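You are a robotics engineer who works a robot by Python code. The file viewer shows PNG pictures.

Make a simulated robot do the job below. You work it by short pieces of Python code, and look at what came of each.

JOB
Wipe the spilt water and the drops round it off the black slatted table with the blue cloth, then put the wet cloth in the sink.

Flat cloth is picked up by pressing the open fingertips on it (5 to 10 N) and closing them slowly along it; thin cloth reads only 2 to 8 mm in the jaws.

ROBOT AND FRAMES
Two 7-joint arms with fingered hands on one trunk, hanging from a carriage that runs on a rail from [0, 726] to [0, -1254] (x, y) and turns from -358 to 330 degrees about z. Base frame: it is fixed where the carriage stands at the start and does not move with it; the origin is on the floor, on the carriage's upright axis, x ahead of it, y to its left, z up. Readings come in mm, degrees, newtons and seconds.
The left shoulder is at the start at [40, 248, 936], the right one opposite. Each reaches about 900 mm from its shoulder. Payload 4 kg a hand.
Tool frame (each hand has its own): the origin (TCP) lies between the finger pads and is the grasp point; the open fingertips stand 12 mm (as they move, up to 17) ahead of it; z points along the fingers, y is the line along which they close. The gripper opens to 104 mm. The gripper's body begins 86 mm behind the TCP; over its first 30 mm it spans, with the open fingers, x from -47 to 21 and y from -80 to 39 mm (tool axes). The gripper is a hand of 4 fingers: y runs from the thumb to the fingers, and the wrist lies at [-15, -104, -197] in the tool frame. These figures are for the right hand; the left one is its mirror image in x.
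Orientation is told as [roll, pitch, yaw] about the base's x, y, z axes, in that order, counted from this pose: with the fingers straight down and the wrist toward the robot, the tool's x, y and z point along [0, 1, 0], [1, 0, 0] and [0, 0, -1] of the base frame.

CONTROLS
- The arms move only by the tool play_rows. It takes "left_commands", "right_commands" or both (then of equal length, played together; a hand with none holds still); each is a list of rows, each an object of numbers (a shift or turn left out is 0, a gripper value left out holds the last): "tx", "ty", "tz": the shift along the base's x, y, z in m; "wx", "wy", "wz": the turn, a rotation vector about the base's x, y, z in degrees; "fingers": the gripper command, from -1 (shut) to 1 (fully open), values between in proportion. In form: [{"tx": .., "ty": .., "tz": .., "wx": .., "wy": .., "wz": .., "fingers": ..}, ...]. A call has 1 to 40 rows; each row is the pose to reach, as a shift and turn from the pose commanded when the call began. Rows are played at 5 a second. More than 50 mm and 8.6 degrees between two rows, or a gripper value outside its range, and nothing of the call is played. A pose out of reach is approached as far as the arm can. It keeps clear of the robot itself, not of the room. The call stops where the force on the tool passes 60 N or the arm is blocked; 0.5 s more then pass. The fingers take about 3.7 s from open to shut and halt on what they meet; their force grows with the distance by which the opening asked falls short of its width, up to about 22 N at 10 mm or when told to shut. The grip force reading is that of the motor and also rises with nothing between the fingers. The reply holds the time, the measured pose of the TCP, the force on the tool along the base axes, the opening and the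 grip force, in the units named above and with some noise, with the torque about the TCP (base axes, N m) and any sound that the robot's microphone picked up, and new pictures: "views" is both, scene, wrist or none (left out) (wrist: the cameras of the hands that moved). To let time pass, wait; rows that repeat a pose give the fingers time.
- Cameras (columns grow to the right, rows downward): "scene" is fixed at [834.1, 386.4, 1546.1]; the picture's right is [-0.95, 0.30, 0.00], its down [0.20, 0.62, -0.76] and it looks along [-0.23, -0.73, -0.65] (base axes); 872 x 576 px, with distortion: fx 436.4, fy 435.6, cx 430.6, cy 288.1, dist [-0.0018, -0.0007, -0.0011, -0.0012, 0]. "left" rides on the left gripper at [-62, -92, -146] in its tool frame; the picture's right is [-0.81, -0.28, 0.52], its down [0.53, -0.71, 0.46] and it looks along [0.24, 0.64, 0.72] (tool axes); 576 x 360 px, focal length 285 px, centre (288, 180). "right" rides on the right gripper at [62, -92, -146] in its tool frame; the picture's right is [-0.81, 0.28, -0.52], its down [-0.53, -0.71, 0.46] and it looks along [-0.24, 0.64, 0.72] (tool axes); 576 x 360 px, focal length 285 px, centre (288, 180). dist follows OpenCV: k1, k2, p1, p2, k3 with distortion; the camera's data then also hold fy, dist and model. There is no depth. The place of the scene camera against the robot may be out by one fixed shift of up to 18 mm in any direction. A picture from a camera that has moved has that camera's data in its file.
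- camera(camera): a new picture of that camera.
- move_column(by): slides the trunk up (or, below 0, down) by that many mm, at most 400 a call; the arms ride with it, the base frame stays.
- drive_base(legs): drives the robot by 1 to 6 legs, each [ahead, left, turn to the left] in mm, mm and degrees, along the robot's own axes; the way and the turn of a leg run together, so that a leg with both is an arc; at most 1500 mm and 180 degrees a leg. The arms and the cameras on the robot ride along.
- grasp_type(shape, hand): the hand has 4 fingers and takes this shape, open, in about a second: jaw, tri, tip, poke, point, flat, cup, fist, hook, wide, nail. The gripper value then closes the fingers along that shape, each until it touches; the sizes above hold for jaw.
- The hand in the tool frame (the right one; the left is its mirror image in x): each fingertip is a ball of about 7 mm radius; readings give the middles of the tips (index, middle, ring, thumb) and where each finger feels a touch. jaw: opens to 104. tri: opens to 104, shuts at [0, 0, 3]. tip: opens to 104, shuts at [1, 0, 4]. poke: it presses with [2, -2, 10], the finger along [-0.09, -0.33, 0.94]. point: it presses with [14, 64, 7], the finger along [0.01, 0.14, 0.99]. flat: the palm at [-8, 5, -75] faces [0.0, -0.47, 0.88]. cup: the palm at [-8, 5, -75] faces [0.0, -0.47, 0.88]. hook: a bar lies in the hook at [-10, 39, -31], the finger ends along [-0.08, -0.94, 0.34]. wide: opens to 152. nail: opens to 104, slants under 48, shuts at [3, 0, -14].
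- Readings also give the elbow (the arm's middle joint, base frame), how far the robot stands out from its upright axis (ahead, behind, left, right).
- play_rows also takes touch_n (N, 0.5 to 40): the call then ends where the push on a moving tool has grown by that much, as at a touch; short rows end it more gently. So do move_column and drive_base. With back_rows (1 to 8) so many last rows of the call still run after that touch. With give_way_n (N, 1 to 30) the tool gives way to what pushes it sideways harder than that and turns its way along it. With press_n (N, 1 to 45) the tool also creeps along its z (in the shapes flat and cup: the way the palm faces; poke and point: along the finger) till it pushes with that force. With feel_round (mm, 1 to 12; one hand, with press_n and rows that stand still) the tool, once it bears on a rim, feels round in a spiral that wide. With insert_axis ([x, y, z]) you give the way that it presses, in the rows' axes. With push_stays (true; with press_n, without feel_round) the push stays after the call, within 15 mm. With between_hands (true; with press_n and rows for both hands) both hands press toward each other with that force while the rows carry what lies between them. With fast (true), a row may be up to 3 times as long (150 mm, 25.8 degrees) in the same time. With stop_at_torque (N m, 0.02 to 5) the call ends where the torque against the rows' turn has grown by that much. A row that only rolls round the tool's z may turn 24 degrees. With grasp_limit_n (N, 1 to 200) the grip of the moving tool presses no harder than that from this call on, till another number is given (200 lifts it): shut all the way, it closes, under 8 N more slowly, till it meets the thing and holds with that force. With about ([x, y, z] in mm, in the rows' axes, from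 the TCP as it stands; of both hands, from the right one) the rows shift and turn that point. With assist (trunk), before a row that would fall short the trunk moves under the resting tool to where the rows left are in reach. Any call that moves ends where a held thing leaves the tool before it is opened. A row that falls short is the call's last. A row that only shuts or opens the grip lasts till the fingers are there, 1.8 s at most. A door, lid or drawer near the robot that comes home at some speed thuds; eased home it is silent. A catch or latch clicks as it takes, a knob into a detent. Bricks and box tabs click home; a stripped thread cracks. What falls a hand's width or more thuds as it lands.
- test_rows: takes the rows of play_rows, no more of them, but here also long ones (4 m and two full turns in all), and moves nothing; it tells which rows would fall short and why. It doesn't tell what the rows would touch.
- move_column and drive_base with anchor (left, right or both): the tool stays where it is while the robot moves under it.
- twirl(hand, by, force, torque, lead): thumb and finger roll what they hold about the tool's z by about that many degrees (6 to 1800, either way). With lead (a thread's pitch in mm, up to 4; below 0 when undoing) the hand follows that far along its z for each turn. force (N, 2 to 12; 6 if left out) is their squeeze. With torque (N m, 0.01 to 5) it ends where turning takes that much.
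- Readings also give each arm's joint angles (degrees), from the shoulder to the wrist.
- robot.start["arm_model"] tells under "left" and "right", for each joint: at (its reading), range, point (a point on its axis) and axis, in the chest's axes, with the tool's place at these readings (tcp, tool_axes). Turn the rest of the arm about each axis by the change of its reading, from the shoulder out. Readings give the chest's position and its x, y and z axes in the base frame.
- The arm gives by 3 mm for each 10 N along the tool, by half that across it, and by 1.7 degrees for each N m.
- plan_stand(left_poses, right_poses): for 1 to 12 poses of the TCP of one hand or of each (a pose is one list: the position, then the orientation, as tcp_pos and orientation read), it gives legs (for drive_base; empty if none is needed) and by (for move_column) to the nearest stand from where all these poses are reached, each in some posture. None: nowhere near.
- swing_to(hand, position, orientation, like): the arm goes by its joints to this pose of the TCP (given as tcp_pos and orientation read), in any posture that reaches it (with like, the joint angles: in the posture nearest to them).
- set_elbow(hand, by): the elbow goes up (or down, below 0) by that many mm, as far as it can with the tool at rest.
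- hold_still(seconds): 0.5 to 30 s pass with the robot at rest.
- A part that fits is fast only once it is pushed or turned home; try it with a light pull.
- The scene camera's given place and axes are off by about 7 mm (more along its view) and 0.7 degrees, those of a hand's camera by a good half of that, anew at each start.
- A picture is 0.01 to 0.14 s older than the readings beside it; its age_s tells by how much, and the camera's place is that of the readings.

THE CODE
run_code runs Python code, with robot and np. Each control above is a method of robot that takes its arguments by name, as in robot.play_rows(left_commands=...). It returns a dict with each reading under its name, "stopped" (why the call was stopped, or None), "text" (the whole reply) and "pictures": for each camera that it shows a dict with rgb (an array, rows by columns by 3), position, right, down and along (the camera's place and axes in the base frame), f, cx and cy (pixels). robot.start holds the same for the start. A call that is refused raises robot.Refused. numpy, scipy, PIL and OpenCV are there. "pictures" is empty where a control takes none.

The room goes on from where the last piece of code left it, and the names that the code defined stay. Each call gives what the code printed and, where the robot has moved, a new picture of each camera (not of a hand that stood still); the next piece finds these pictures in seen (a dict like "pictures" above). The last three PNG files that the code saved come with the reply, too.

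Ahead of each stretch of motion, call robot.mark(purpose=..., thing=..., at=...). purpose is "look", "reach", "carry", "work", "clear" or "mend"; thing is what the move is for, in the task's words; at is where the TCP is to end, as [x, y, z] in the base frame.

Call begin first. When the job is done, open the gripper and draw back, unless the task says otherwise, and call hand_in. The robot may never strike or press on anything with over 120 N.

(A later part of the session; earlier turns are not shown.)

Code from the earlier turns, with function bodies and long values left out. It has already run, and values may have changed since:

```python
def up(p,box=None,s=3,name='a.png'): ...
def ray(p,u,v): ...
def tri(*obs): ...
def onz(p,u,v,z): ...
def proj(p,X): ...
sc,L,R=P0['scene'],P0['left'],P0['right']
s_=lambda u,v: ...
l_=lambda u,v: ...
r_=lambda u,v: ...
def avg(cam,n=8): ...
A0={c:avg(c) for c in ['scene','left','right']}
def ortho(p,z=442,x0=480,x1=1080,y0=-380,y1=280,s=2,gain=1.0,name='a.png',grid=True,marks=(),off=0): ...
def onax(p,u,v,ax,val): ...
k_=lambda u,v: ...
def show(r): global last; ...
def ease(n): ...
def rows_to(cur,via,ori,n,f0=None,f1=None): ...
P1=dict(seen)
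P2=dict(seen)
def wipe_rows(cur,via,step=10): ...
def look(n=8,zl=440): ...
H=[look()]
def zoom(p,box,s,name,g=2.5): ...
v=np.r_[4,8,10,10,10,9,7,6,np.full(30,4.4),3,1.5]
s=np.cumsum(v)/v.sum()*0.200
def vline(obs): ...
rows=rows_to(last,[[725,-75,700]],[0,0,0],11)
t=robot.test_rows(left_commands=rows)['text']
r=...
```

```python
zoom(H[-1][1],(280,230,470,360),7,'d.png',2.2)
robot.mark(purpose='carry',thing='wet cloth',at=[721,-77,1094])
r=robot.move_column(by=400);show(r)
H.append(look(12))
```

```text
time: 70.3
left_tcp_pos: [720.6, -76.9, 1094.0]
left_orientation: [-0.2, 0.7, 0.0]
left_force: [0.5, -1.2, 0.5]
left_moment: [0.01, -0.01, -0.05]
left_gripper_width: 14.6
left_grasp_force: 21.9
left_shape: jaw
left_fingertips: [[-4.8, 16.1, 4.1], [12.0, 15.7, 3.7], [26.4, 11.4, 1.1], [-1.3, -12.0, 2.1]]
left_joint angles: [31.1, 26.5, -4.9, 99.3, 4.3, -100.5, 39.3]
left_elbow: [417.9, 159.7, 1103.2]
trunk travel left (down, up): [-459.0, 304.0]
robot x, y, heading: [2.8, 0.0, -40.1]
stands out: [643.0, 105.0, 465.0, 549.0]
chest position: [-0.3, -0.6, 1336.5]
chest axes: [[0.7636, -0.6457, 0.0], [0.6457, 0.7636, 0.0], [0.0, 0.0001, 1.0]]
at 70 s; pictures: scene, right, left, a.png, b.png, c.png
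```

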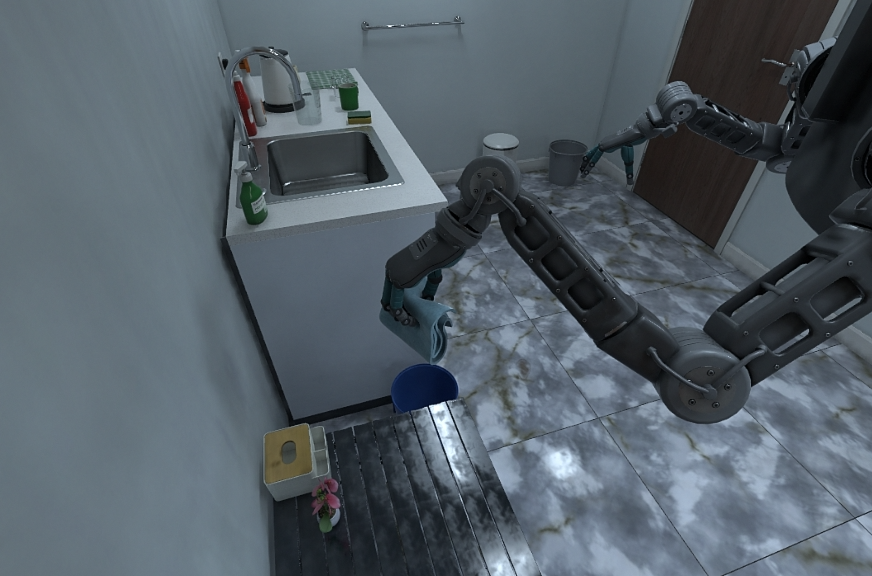

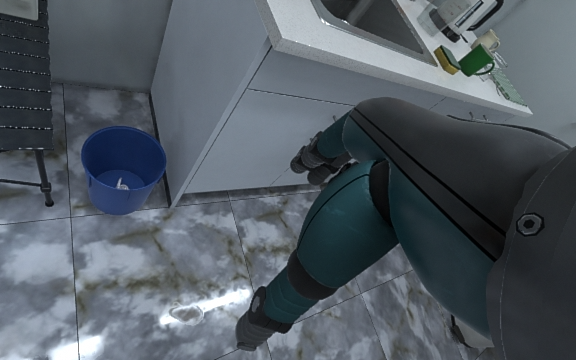

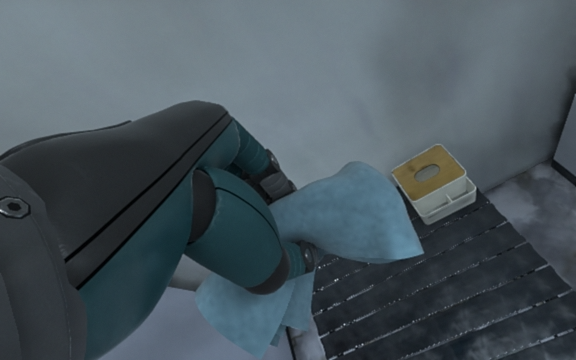

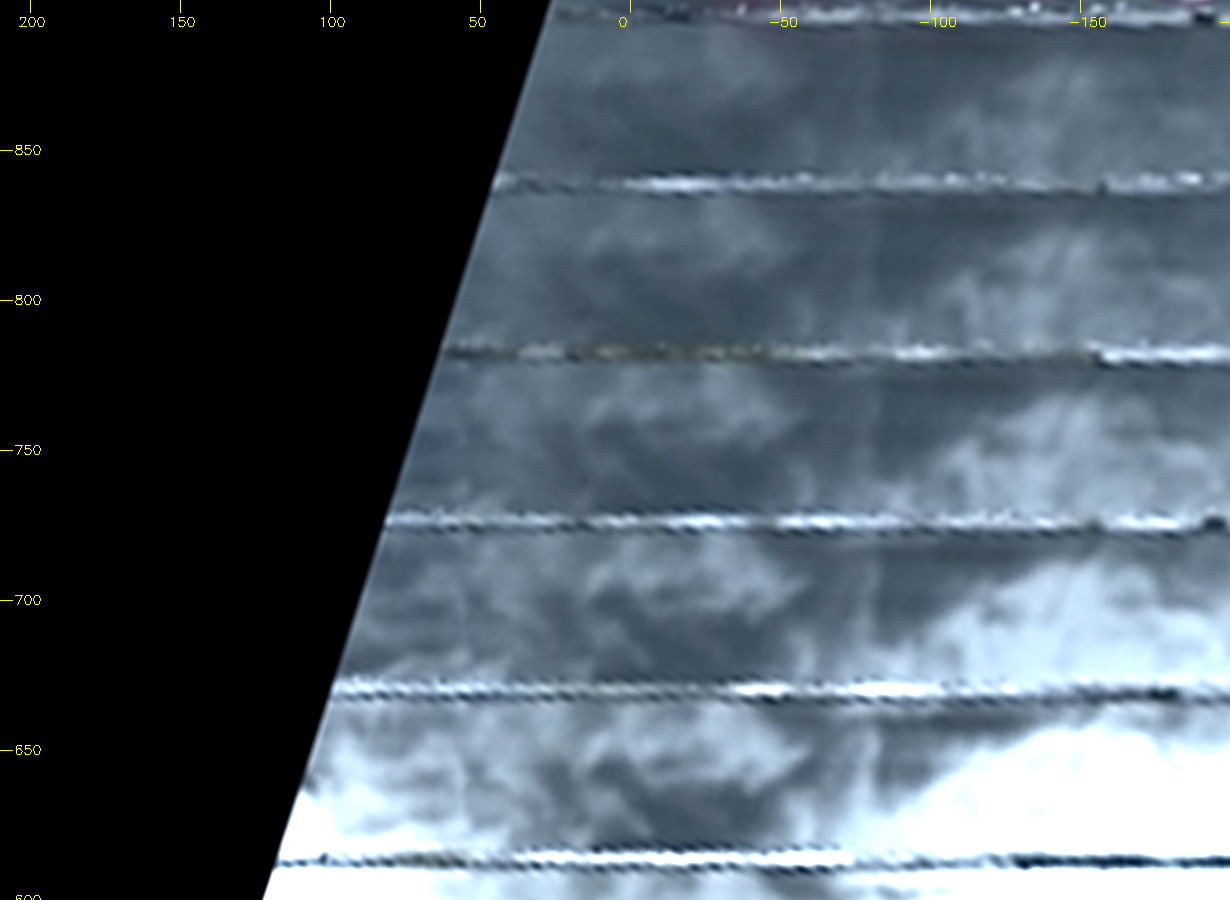

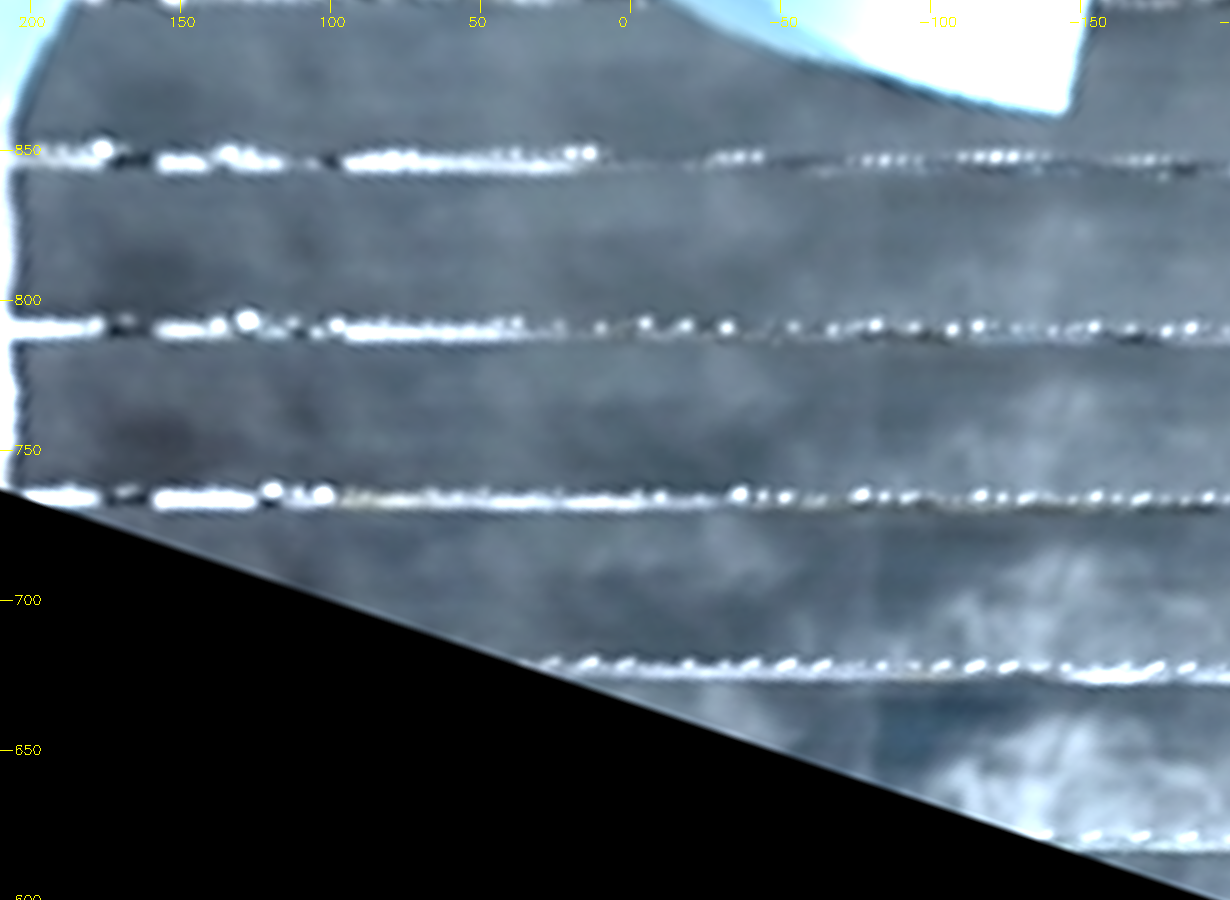

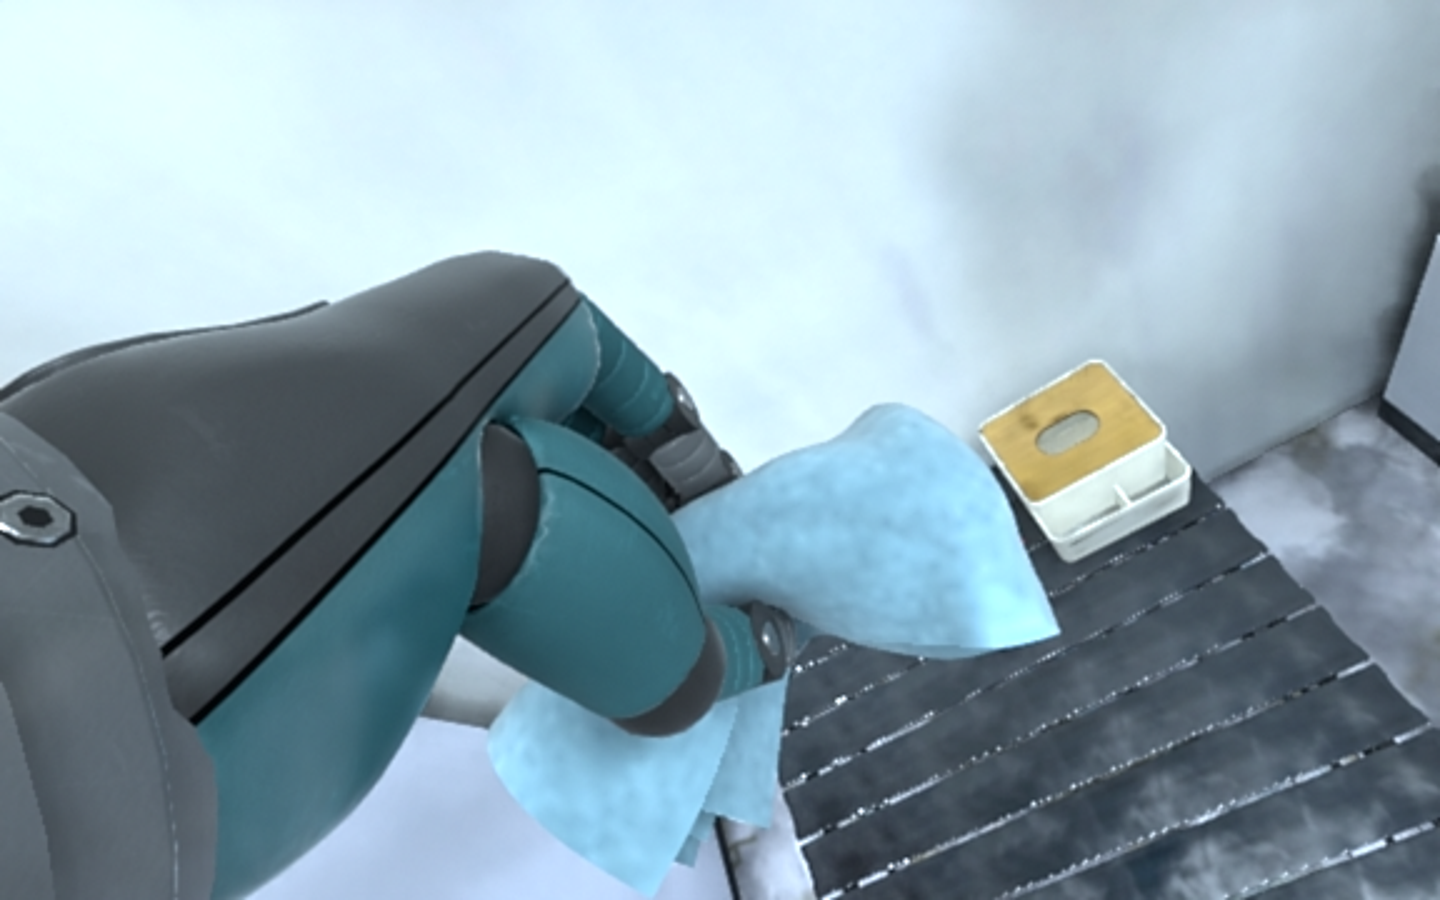

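View /workdir/runs/start0/d.png

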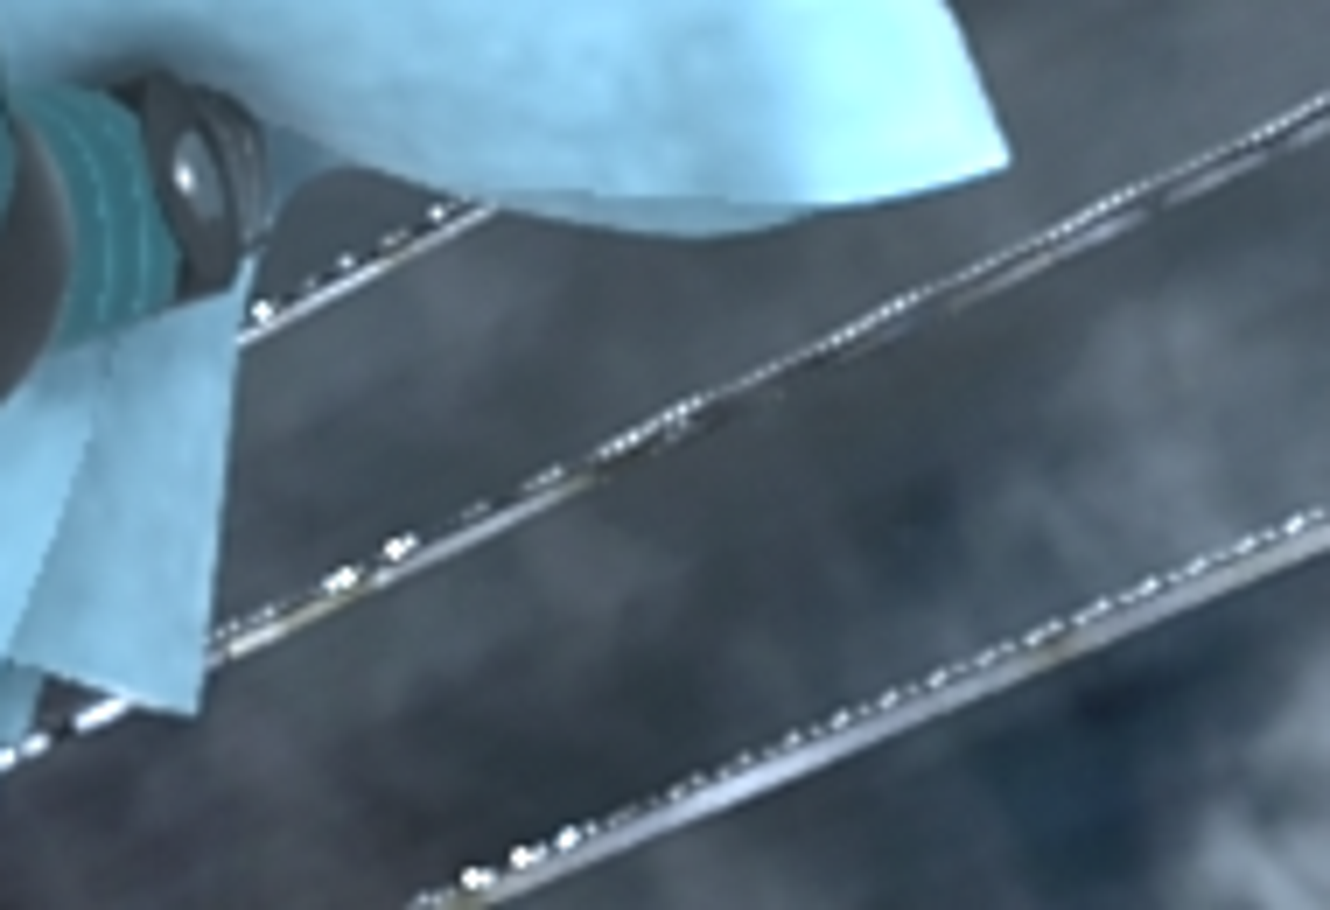

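```python
pl=H[-2][1];q=dict(pl);q['rgb']=np.clip((pl['rgb']-15)*6,0,255);up(q,(350,265,420,315),18,'a.png')
print(onz(pl,280+678/7,230+428/7,440),onz(pl,280+780/7,230+395/7,440))
pr=avg('right',6);up(pr,(230,0,560,130),4.5,'b.png')
print('counter corner',tri((pr,272,38),k_(1238,857)),'rim corner',tri((pr,439,66),k_(858,480)))
ps=H[-1][0];q=dict(ps);q['rgb']=np.clip((ps['rgb']-10)*4,0,255);up(q,(370,480,470,576),12,'c.png')
```

```text
[731.8 -65.8 440. ] [729.1 -85.7 440. ]
counter corner (array([ 445.6, -668. ,  917.4]), [7.4, 7.4]) rim corner (array([  532.9, -1330.9,   924.5]), [0.5, 0.5])
at 70 s; pictures: a.png, b.png, c.png
```

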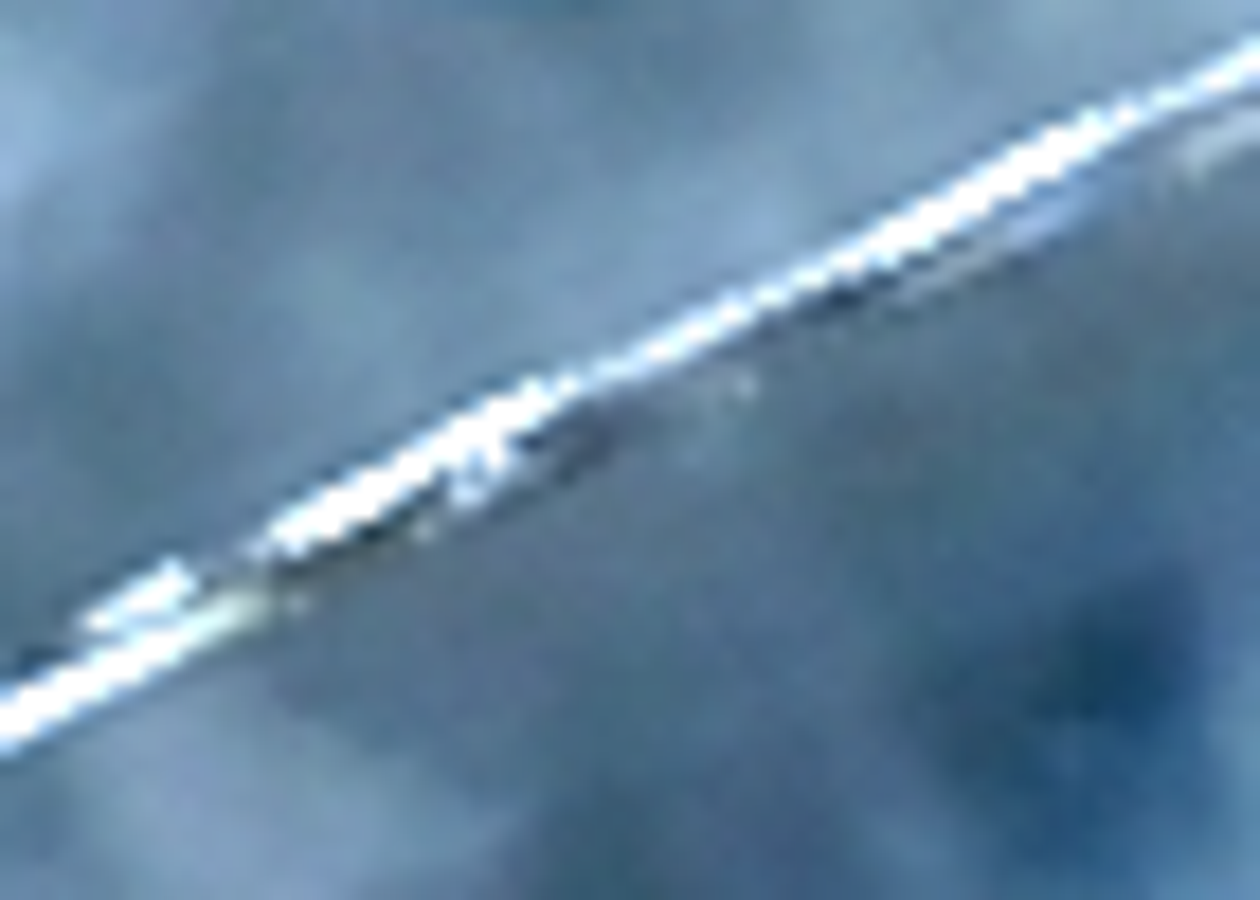

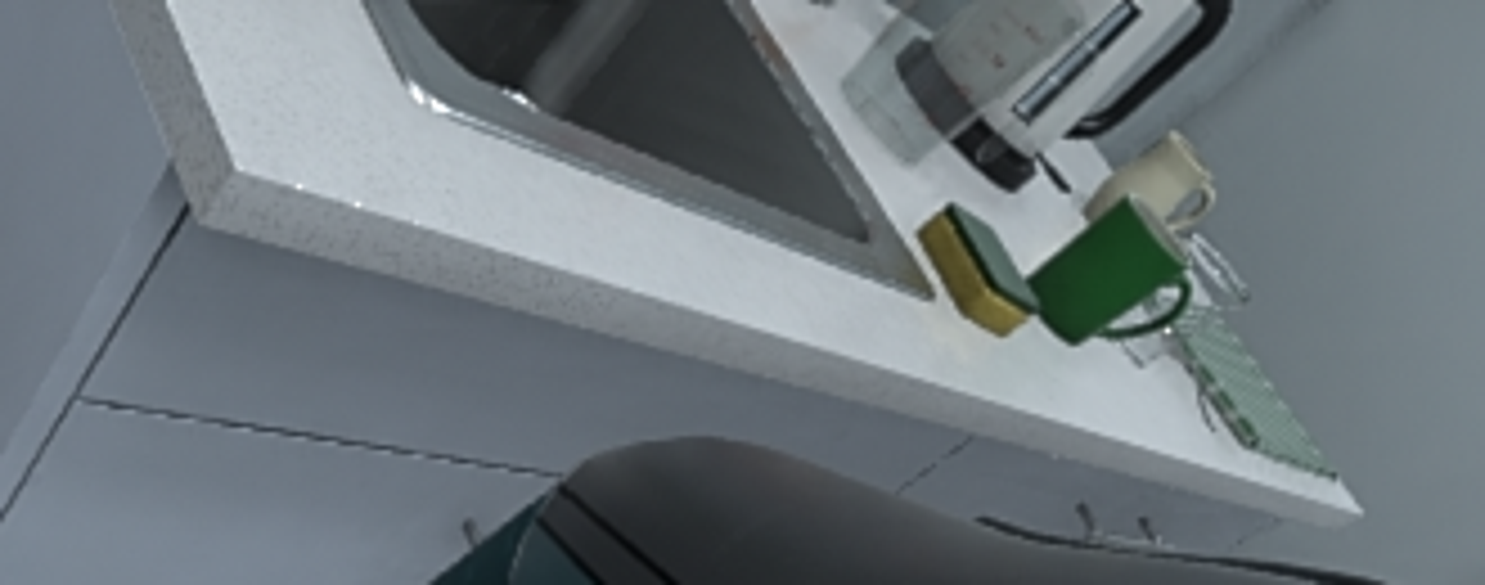

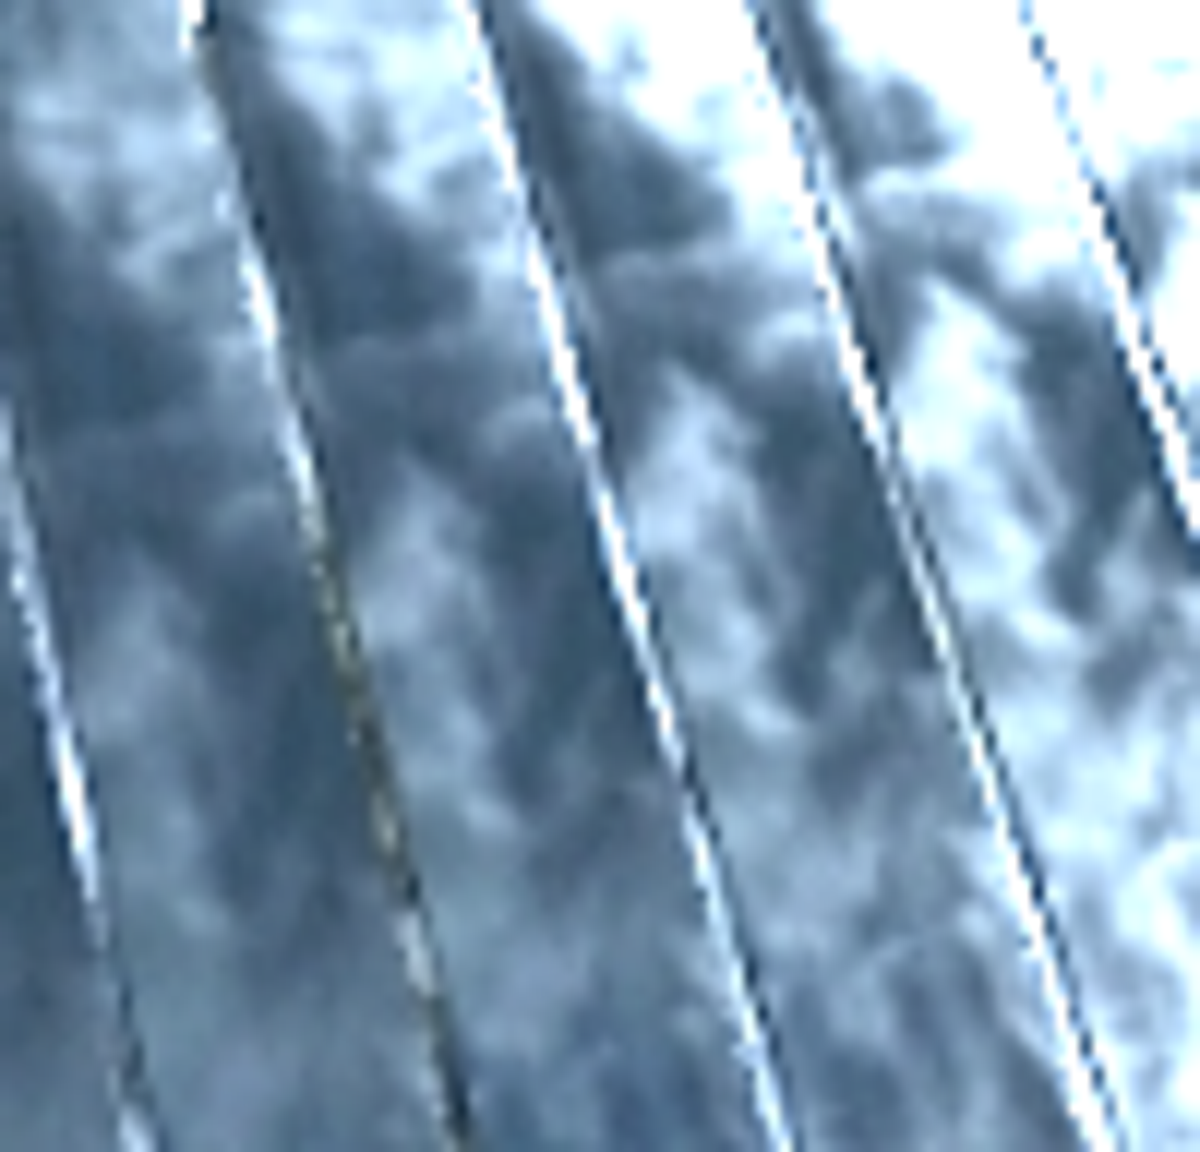

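```python
D=905;h=np.radians(40.15)
robot.mark(purpose='carry',thing='wet cloth',at=[721,-982,1094])
r=robot.drive_base(legs=[[float(D*np.sin(h)),float(-D*np.cos(h)),0]]);show(r)
ps=avg('scene',4);up(ps,(200,0,600,260),3.5,'a.png')
pl=avg('left',4);up(pl,None,2.5,'b.png')
```

```text
time: 75.4
left_tcp_pos: [719.0, -990.7, 1094.5]
left_orientation: [-0.2, 0.7, -1.1]
left_force: [-0.2, -0.5, -0.2]
left_moment: [0.0, -0.08, -0.05]
left_gripper_width: 14.6
left_grasp_force: 21.9
left_shape: jaw
left_fingertips: [[-4.8, 16.1, 4.1], [12.0, 15.7, 3.7], [26.4, 11.4, 1.1], [-1.3, -12.0, 2.1]]
left_joint angles: [31.2, 26.5, -4.9, 99.3, 4.3, -100.6, 39.3]
left_elbow: [424.5, -747.3, 1104.3]
trunk travel left (down, up): [-458.0, 305.0]
robot x, y, heading: [0.4, -898.5, -41.2]
stands out: [644.0, 105.0, 465.0, 549.0]
chest position: [0.2, -899.2, 1337.1]
chest axes: [[0.7507, -0.6606, 0.0001], [0.6606, 0.7507, 0.0001], [-0.0002, 0.0, 1.0]]
at 76 s; pictures: scene, right, left, a.png, b.png
```

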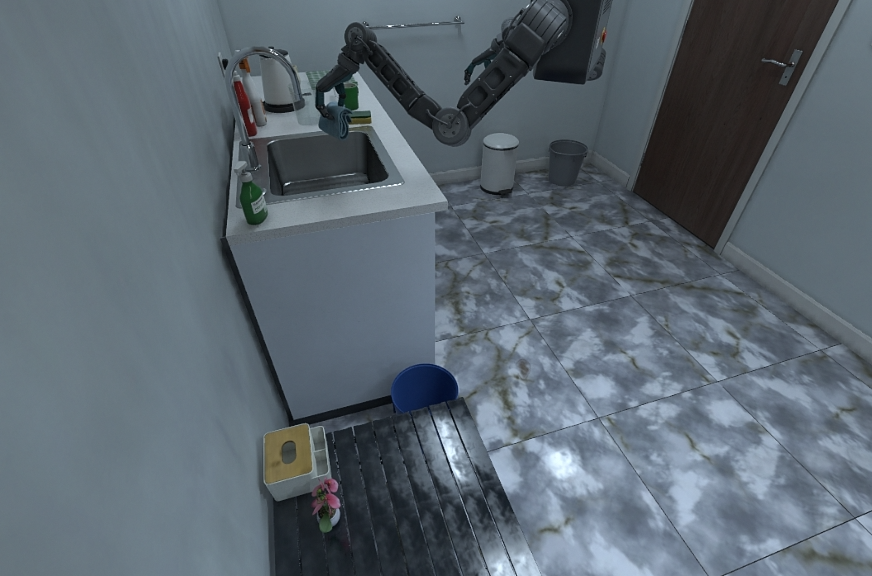

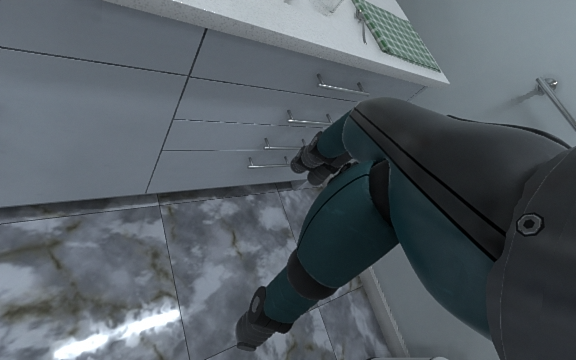

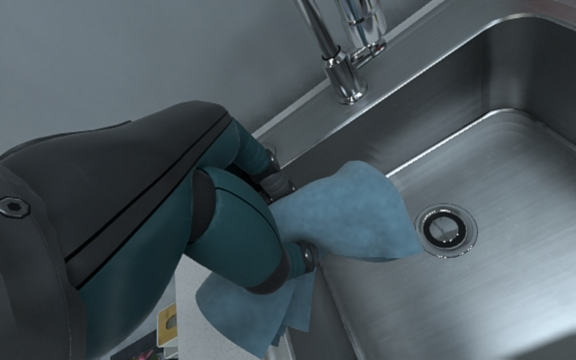

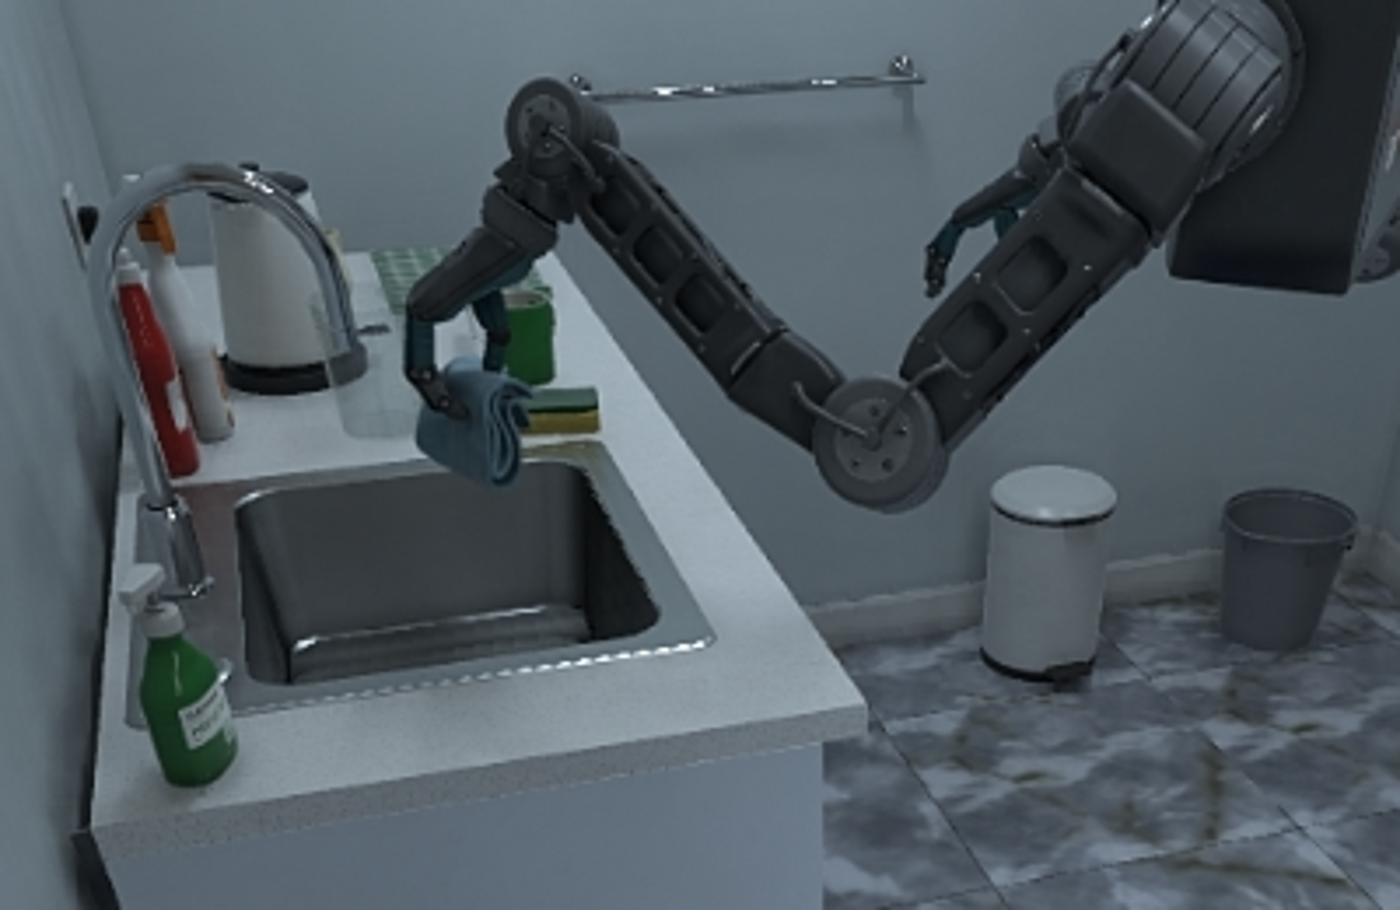

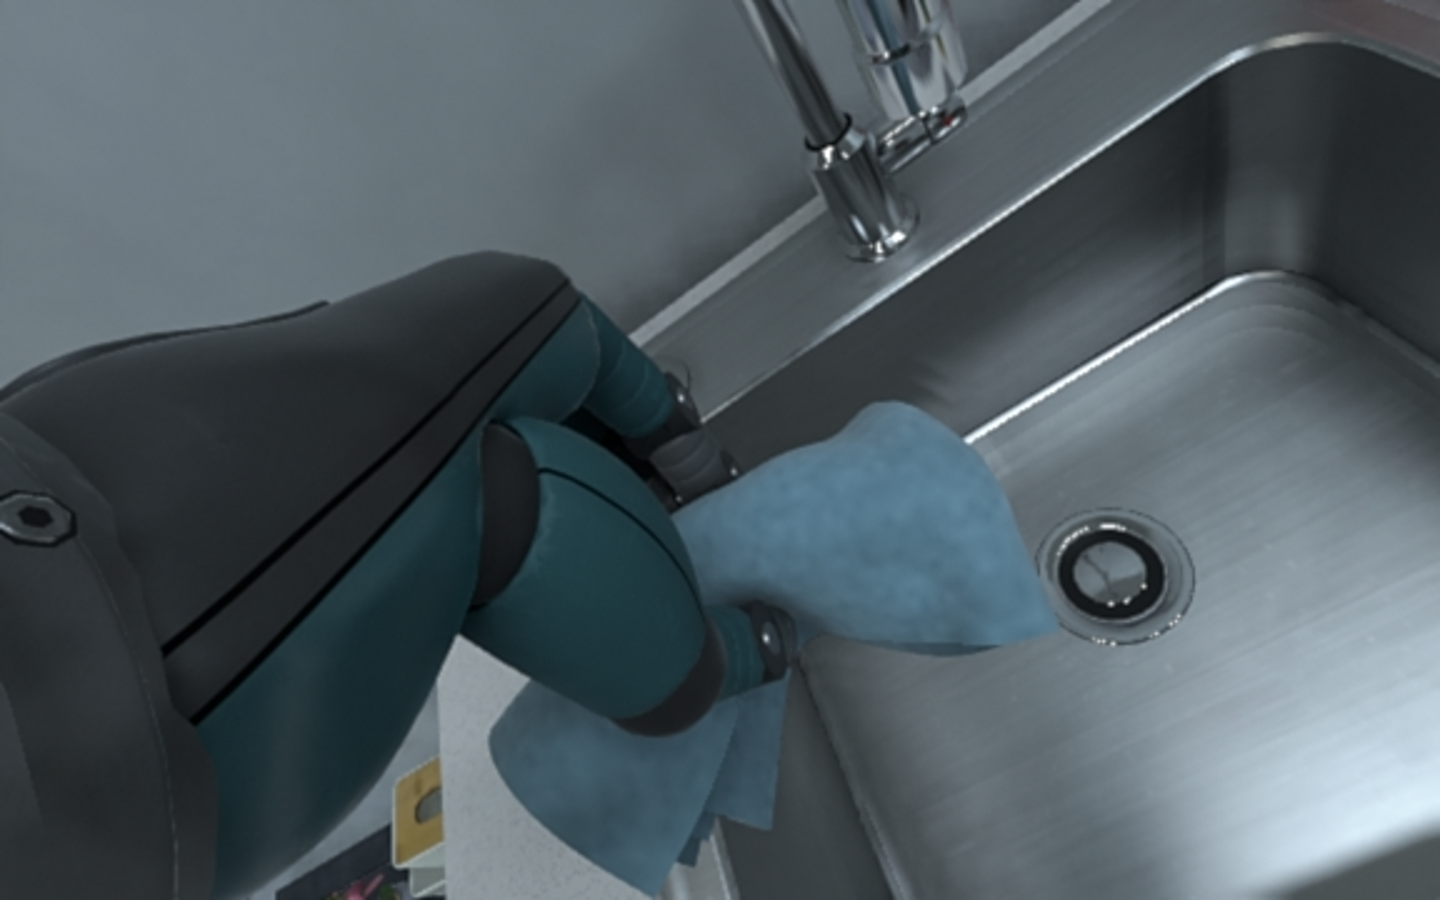

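```python
b_=lambda u,v:(pl,u/2.5,v/2.5)
print('tap base',tri(b_(880,232),k_(262,690)),'spout',tri(b_(925,95),k_(497,352)))
print('rim corner',tri(b_(1300,42),k_(355,560)),'floor corner',tri(b_(1270,285),k_(432,780)))
print('drain',onz(*b_(1115,575),740),'near floor edge',onz(*b_(860,790),745),'near rim',onz(*b_(730,880),918),'front rim',onz(*b_(1350,860),918))
rows=rows_to(last,[[716,-1000,930],[715,-1005,785]],[0,12,-5],15)
print(robot.test_rows(left_commands=rows+[dict(rows[-1],tz=rows[-1]['tz']-0.04)])['text'])
```

```text
tap base (array([  987.3, -1103.7,   913.1]), [2.7, 2.7]) spout (array([  796.2, -1101.2,  1114.5]), [3.7, 3.7])
rim corner (array([  920. , -1320.2,   911.8]), [2.7, 2.7]) floor corner (array([  903.5, -1302.1,   738.7]), [4.8, 4.8])
drain [  787.4 -1106.    740. ] near floor edge [ 742.1 -893.4  745. ] near rim [ 693.5 -875.4  918. ] front rim [  620.2 -1088.6   918. ]
every row is in reach
left fingertips at the last pose, as now bent (base frame): [[729.0, -1012.0, 738.0], [731.0, -995.0, 738.0], [728.0, -979.0, 742.0], [702.0, -1006.0, 746.0]]
at 76 s; pictures: scene
```

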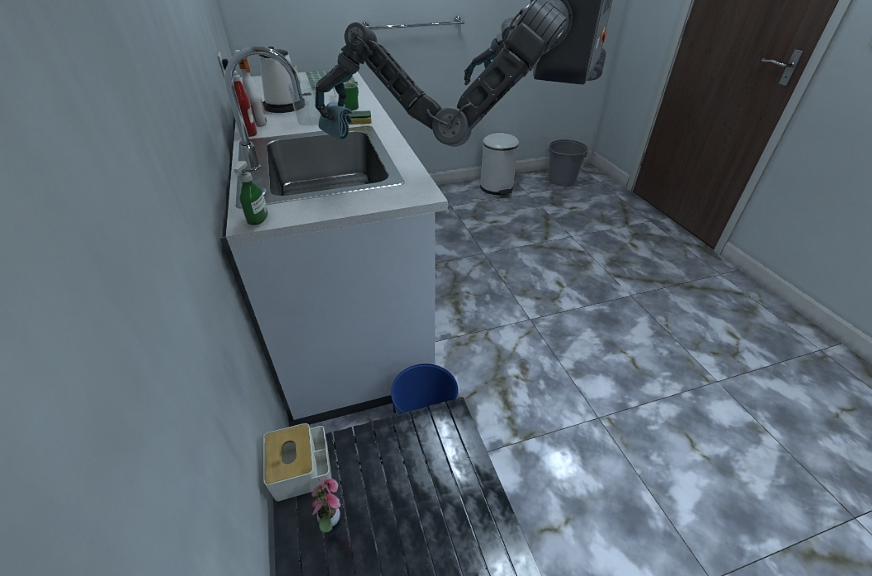

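```python
robot.mark(purpose='carry',thing='wet cloth',at=[715,-1005,768])
rows=rows_to(last,[[716,-1000,930],[715,-1005,768]],[0,12,-5],16)
r=robot.play_rows(left_commands=rows);show(r)
ps=avg('scene',4);up(ps,(200,0,600,260),3.5,'a.png')
```

```text
time: 80.1
left_tcp_pos: [716.4, -1006.6, 768.2]
left_orientation: [0.0, 11.8, -4.9]
left_force: [-1.0, -0.2, 3.2]
left_moment: [0.0, -0.05, -0.01]
left_gripper_width: 13.6
left_grasp_force: 22.1
left_shape: jaw
left_fingertips: [[-4.8, 16.1, 4.1], [11.4, 15.1, 3.5], [26.4, 11.4, 1.1], [-2.2, -12.5, 3.0]]
left_joint angles: [26.9, 17.0, -8.5, 54.0, 3.6, -59.5, 38.7]
left_elbow: [379.9, -787.1, 1070.3]
left joints allow a turn about the tool's z of: [60.0, -40.0]
trunk travel left (down, up): [-458.0, 305.0]
robot x, y, heading: [0.4, -898.7, -41.2]
stands out: [663.0, 105.0, 459.0, 549.0]
chest position: [0.1, -899.5, 1337.1]
chest axes: [[0.7507, -0.6606, 0.0001], [0.6606, 0.7507, 0.0], [-0.0001, 0.0001, 1.0]]
at 80 s; pictures: scene, left, a.png
```

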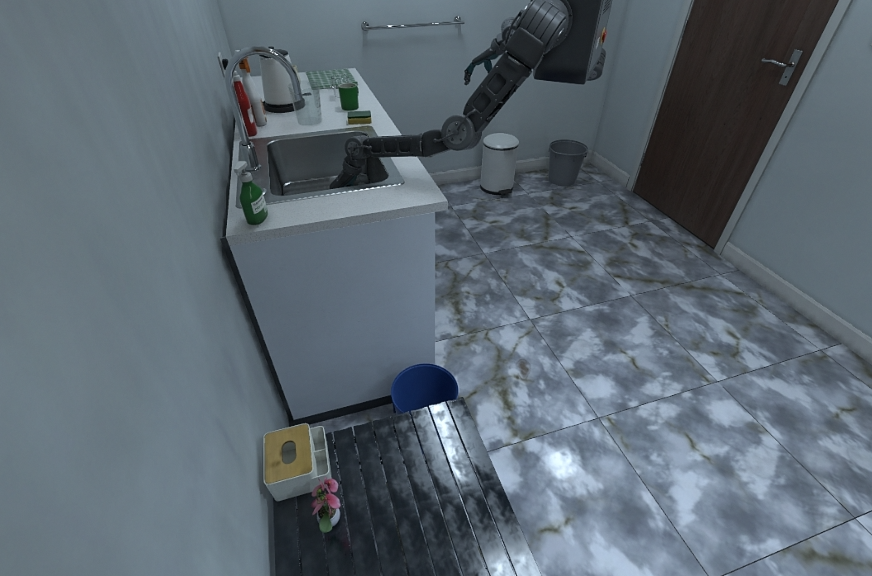

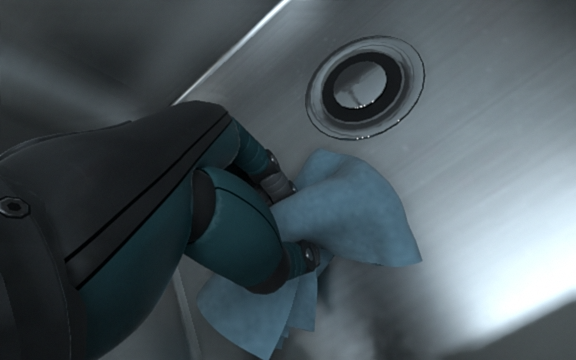

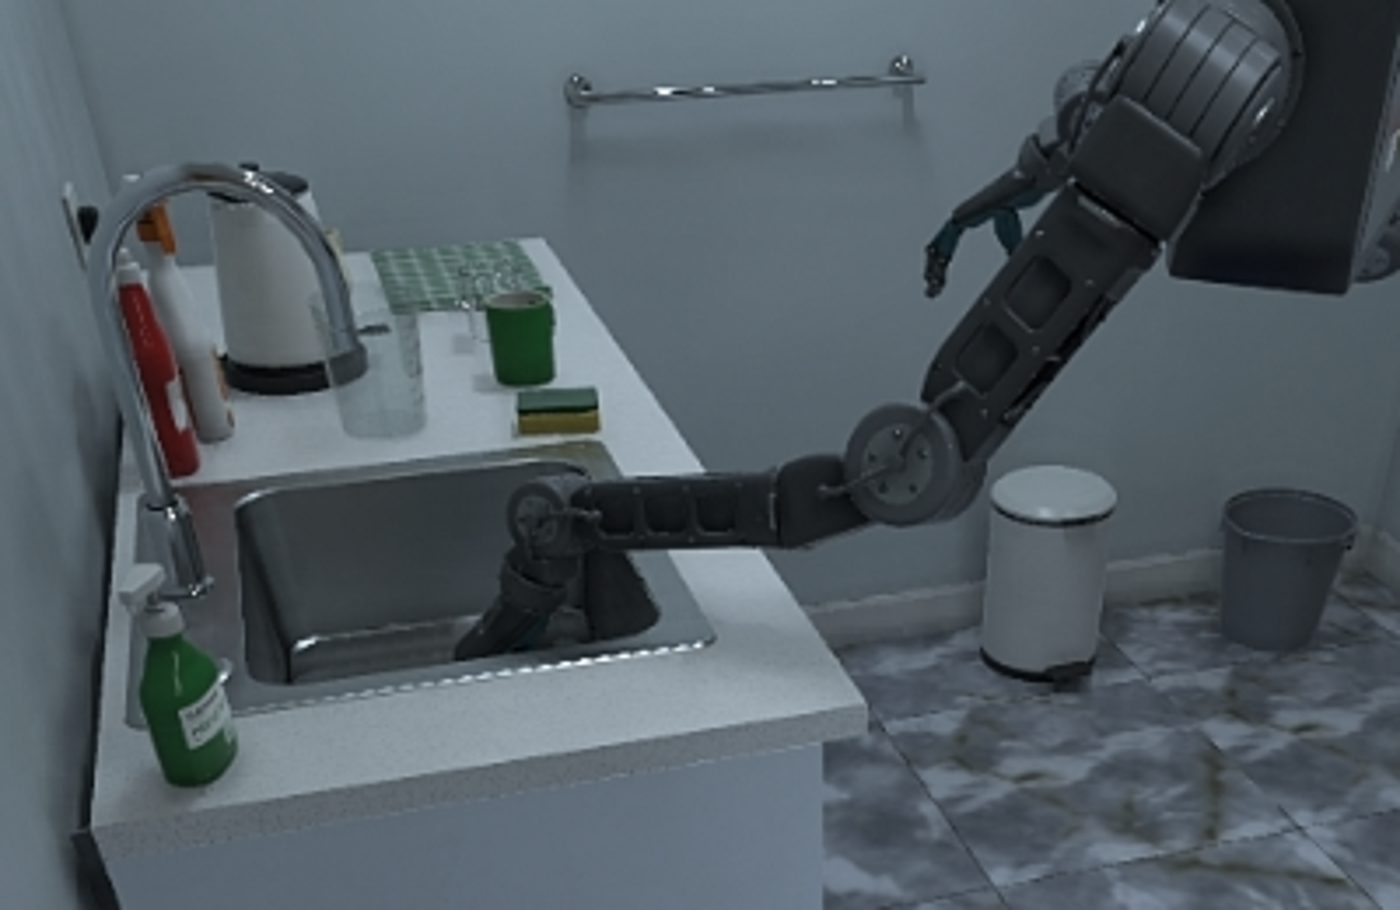

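```python
robot.mark(purpose='clear',thing='wet cloth',at=[615,-990,1045])
fs=np.linspace(-0.7,0.5,11)
rows=[dict(fingers=float(f)) for f in fs]
mv=rows_to(last,[[712,-1004,870],[690,-1000,980],[615,-990,1045]],[0,0,-8],16)
for i,m in enumerate(mv): m['fingers']=float(min(1,0.5+0.11*(i+1)))
rows+=mv
t=robot.test_rows(left_commands=rows)['text'];print(t)
if 'every row is in reach' in t:
    r=robot.play_rows(left_commands=rows);show(r)
    pl=avg('left',4);up(pl,None,2.5,'b.png')
    ps=avg('scene',8)
    a=np.clip(np.hstack([A0['scene']['rgb'][390:576,250:530],ps['rgb'][390:576,250:530]])*1.6,0,255)
    up({'rgb':a},None,3,'a.png')
```

```text
every row is in reach
left fingertips at the last pose, as now bent (base frame): [[628.0, -996.0, 1041.0], [630.0, -980.0, 1042.0], [628.0, -964.0, 1044.0], [601.0, -989.0, 1042.0]]
time: 86.2
left_tcp_pos: [614.1, -989.2, 1045.9]
left_orientation: [0.2, 0.2, -8.0]
left_force: [-0.2, -0.8, -0.6]
left_moment: [-0.01, -0.02, -0.04]
left_gripper_width: 101.7
left_grasp_force: 0.0
left_shape: jaw
left_fingertips: [[-6.1, 57.6, 2.7], [11.3, 58.5, 3.9], [28.3, 60.1, -0.5], [0.0, -60.1, 1.6]]
left_joint angles: [13.8, 25.6, -6.2, 118.7, 3.3, -101.1, 42.0]
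left_elbow: [357.4, -701.3, 1055.1]
left joints allow a turn about the tool's z of: [230.0, -70.0]
trunk travel left (down, up): [-458.0, 305.0]
robot x, y, heading: [0.4, -898.7, -41.2]
stands out: [582.0, 105.0, 457.0, 549.0]
chest position: [-0.0, -899.4, 1337.1]
chest axes: [[0.7507, -0.6606, 0.0], [0.6606, 0.7507, -0.0001], [0.0001, 0.0, 1.0]]
at 86 s; pictures: scene, left, b.png, a.png
```

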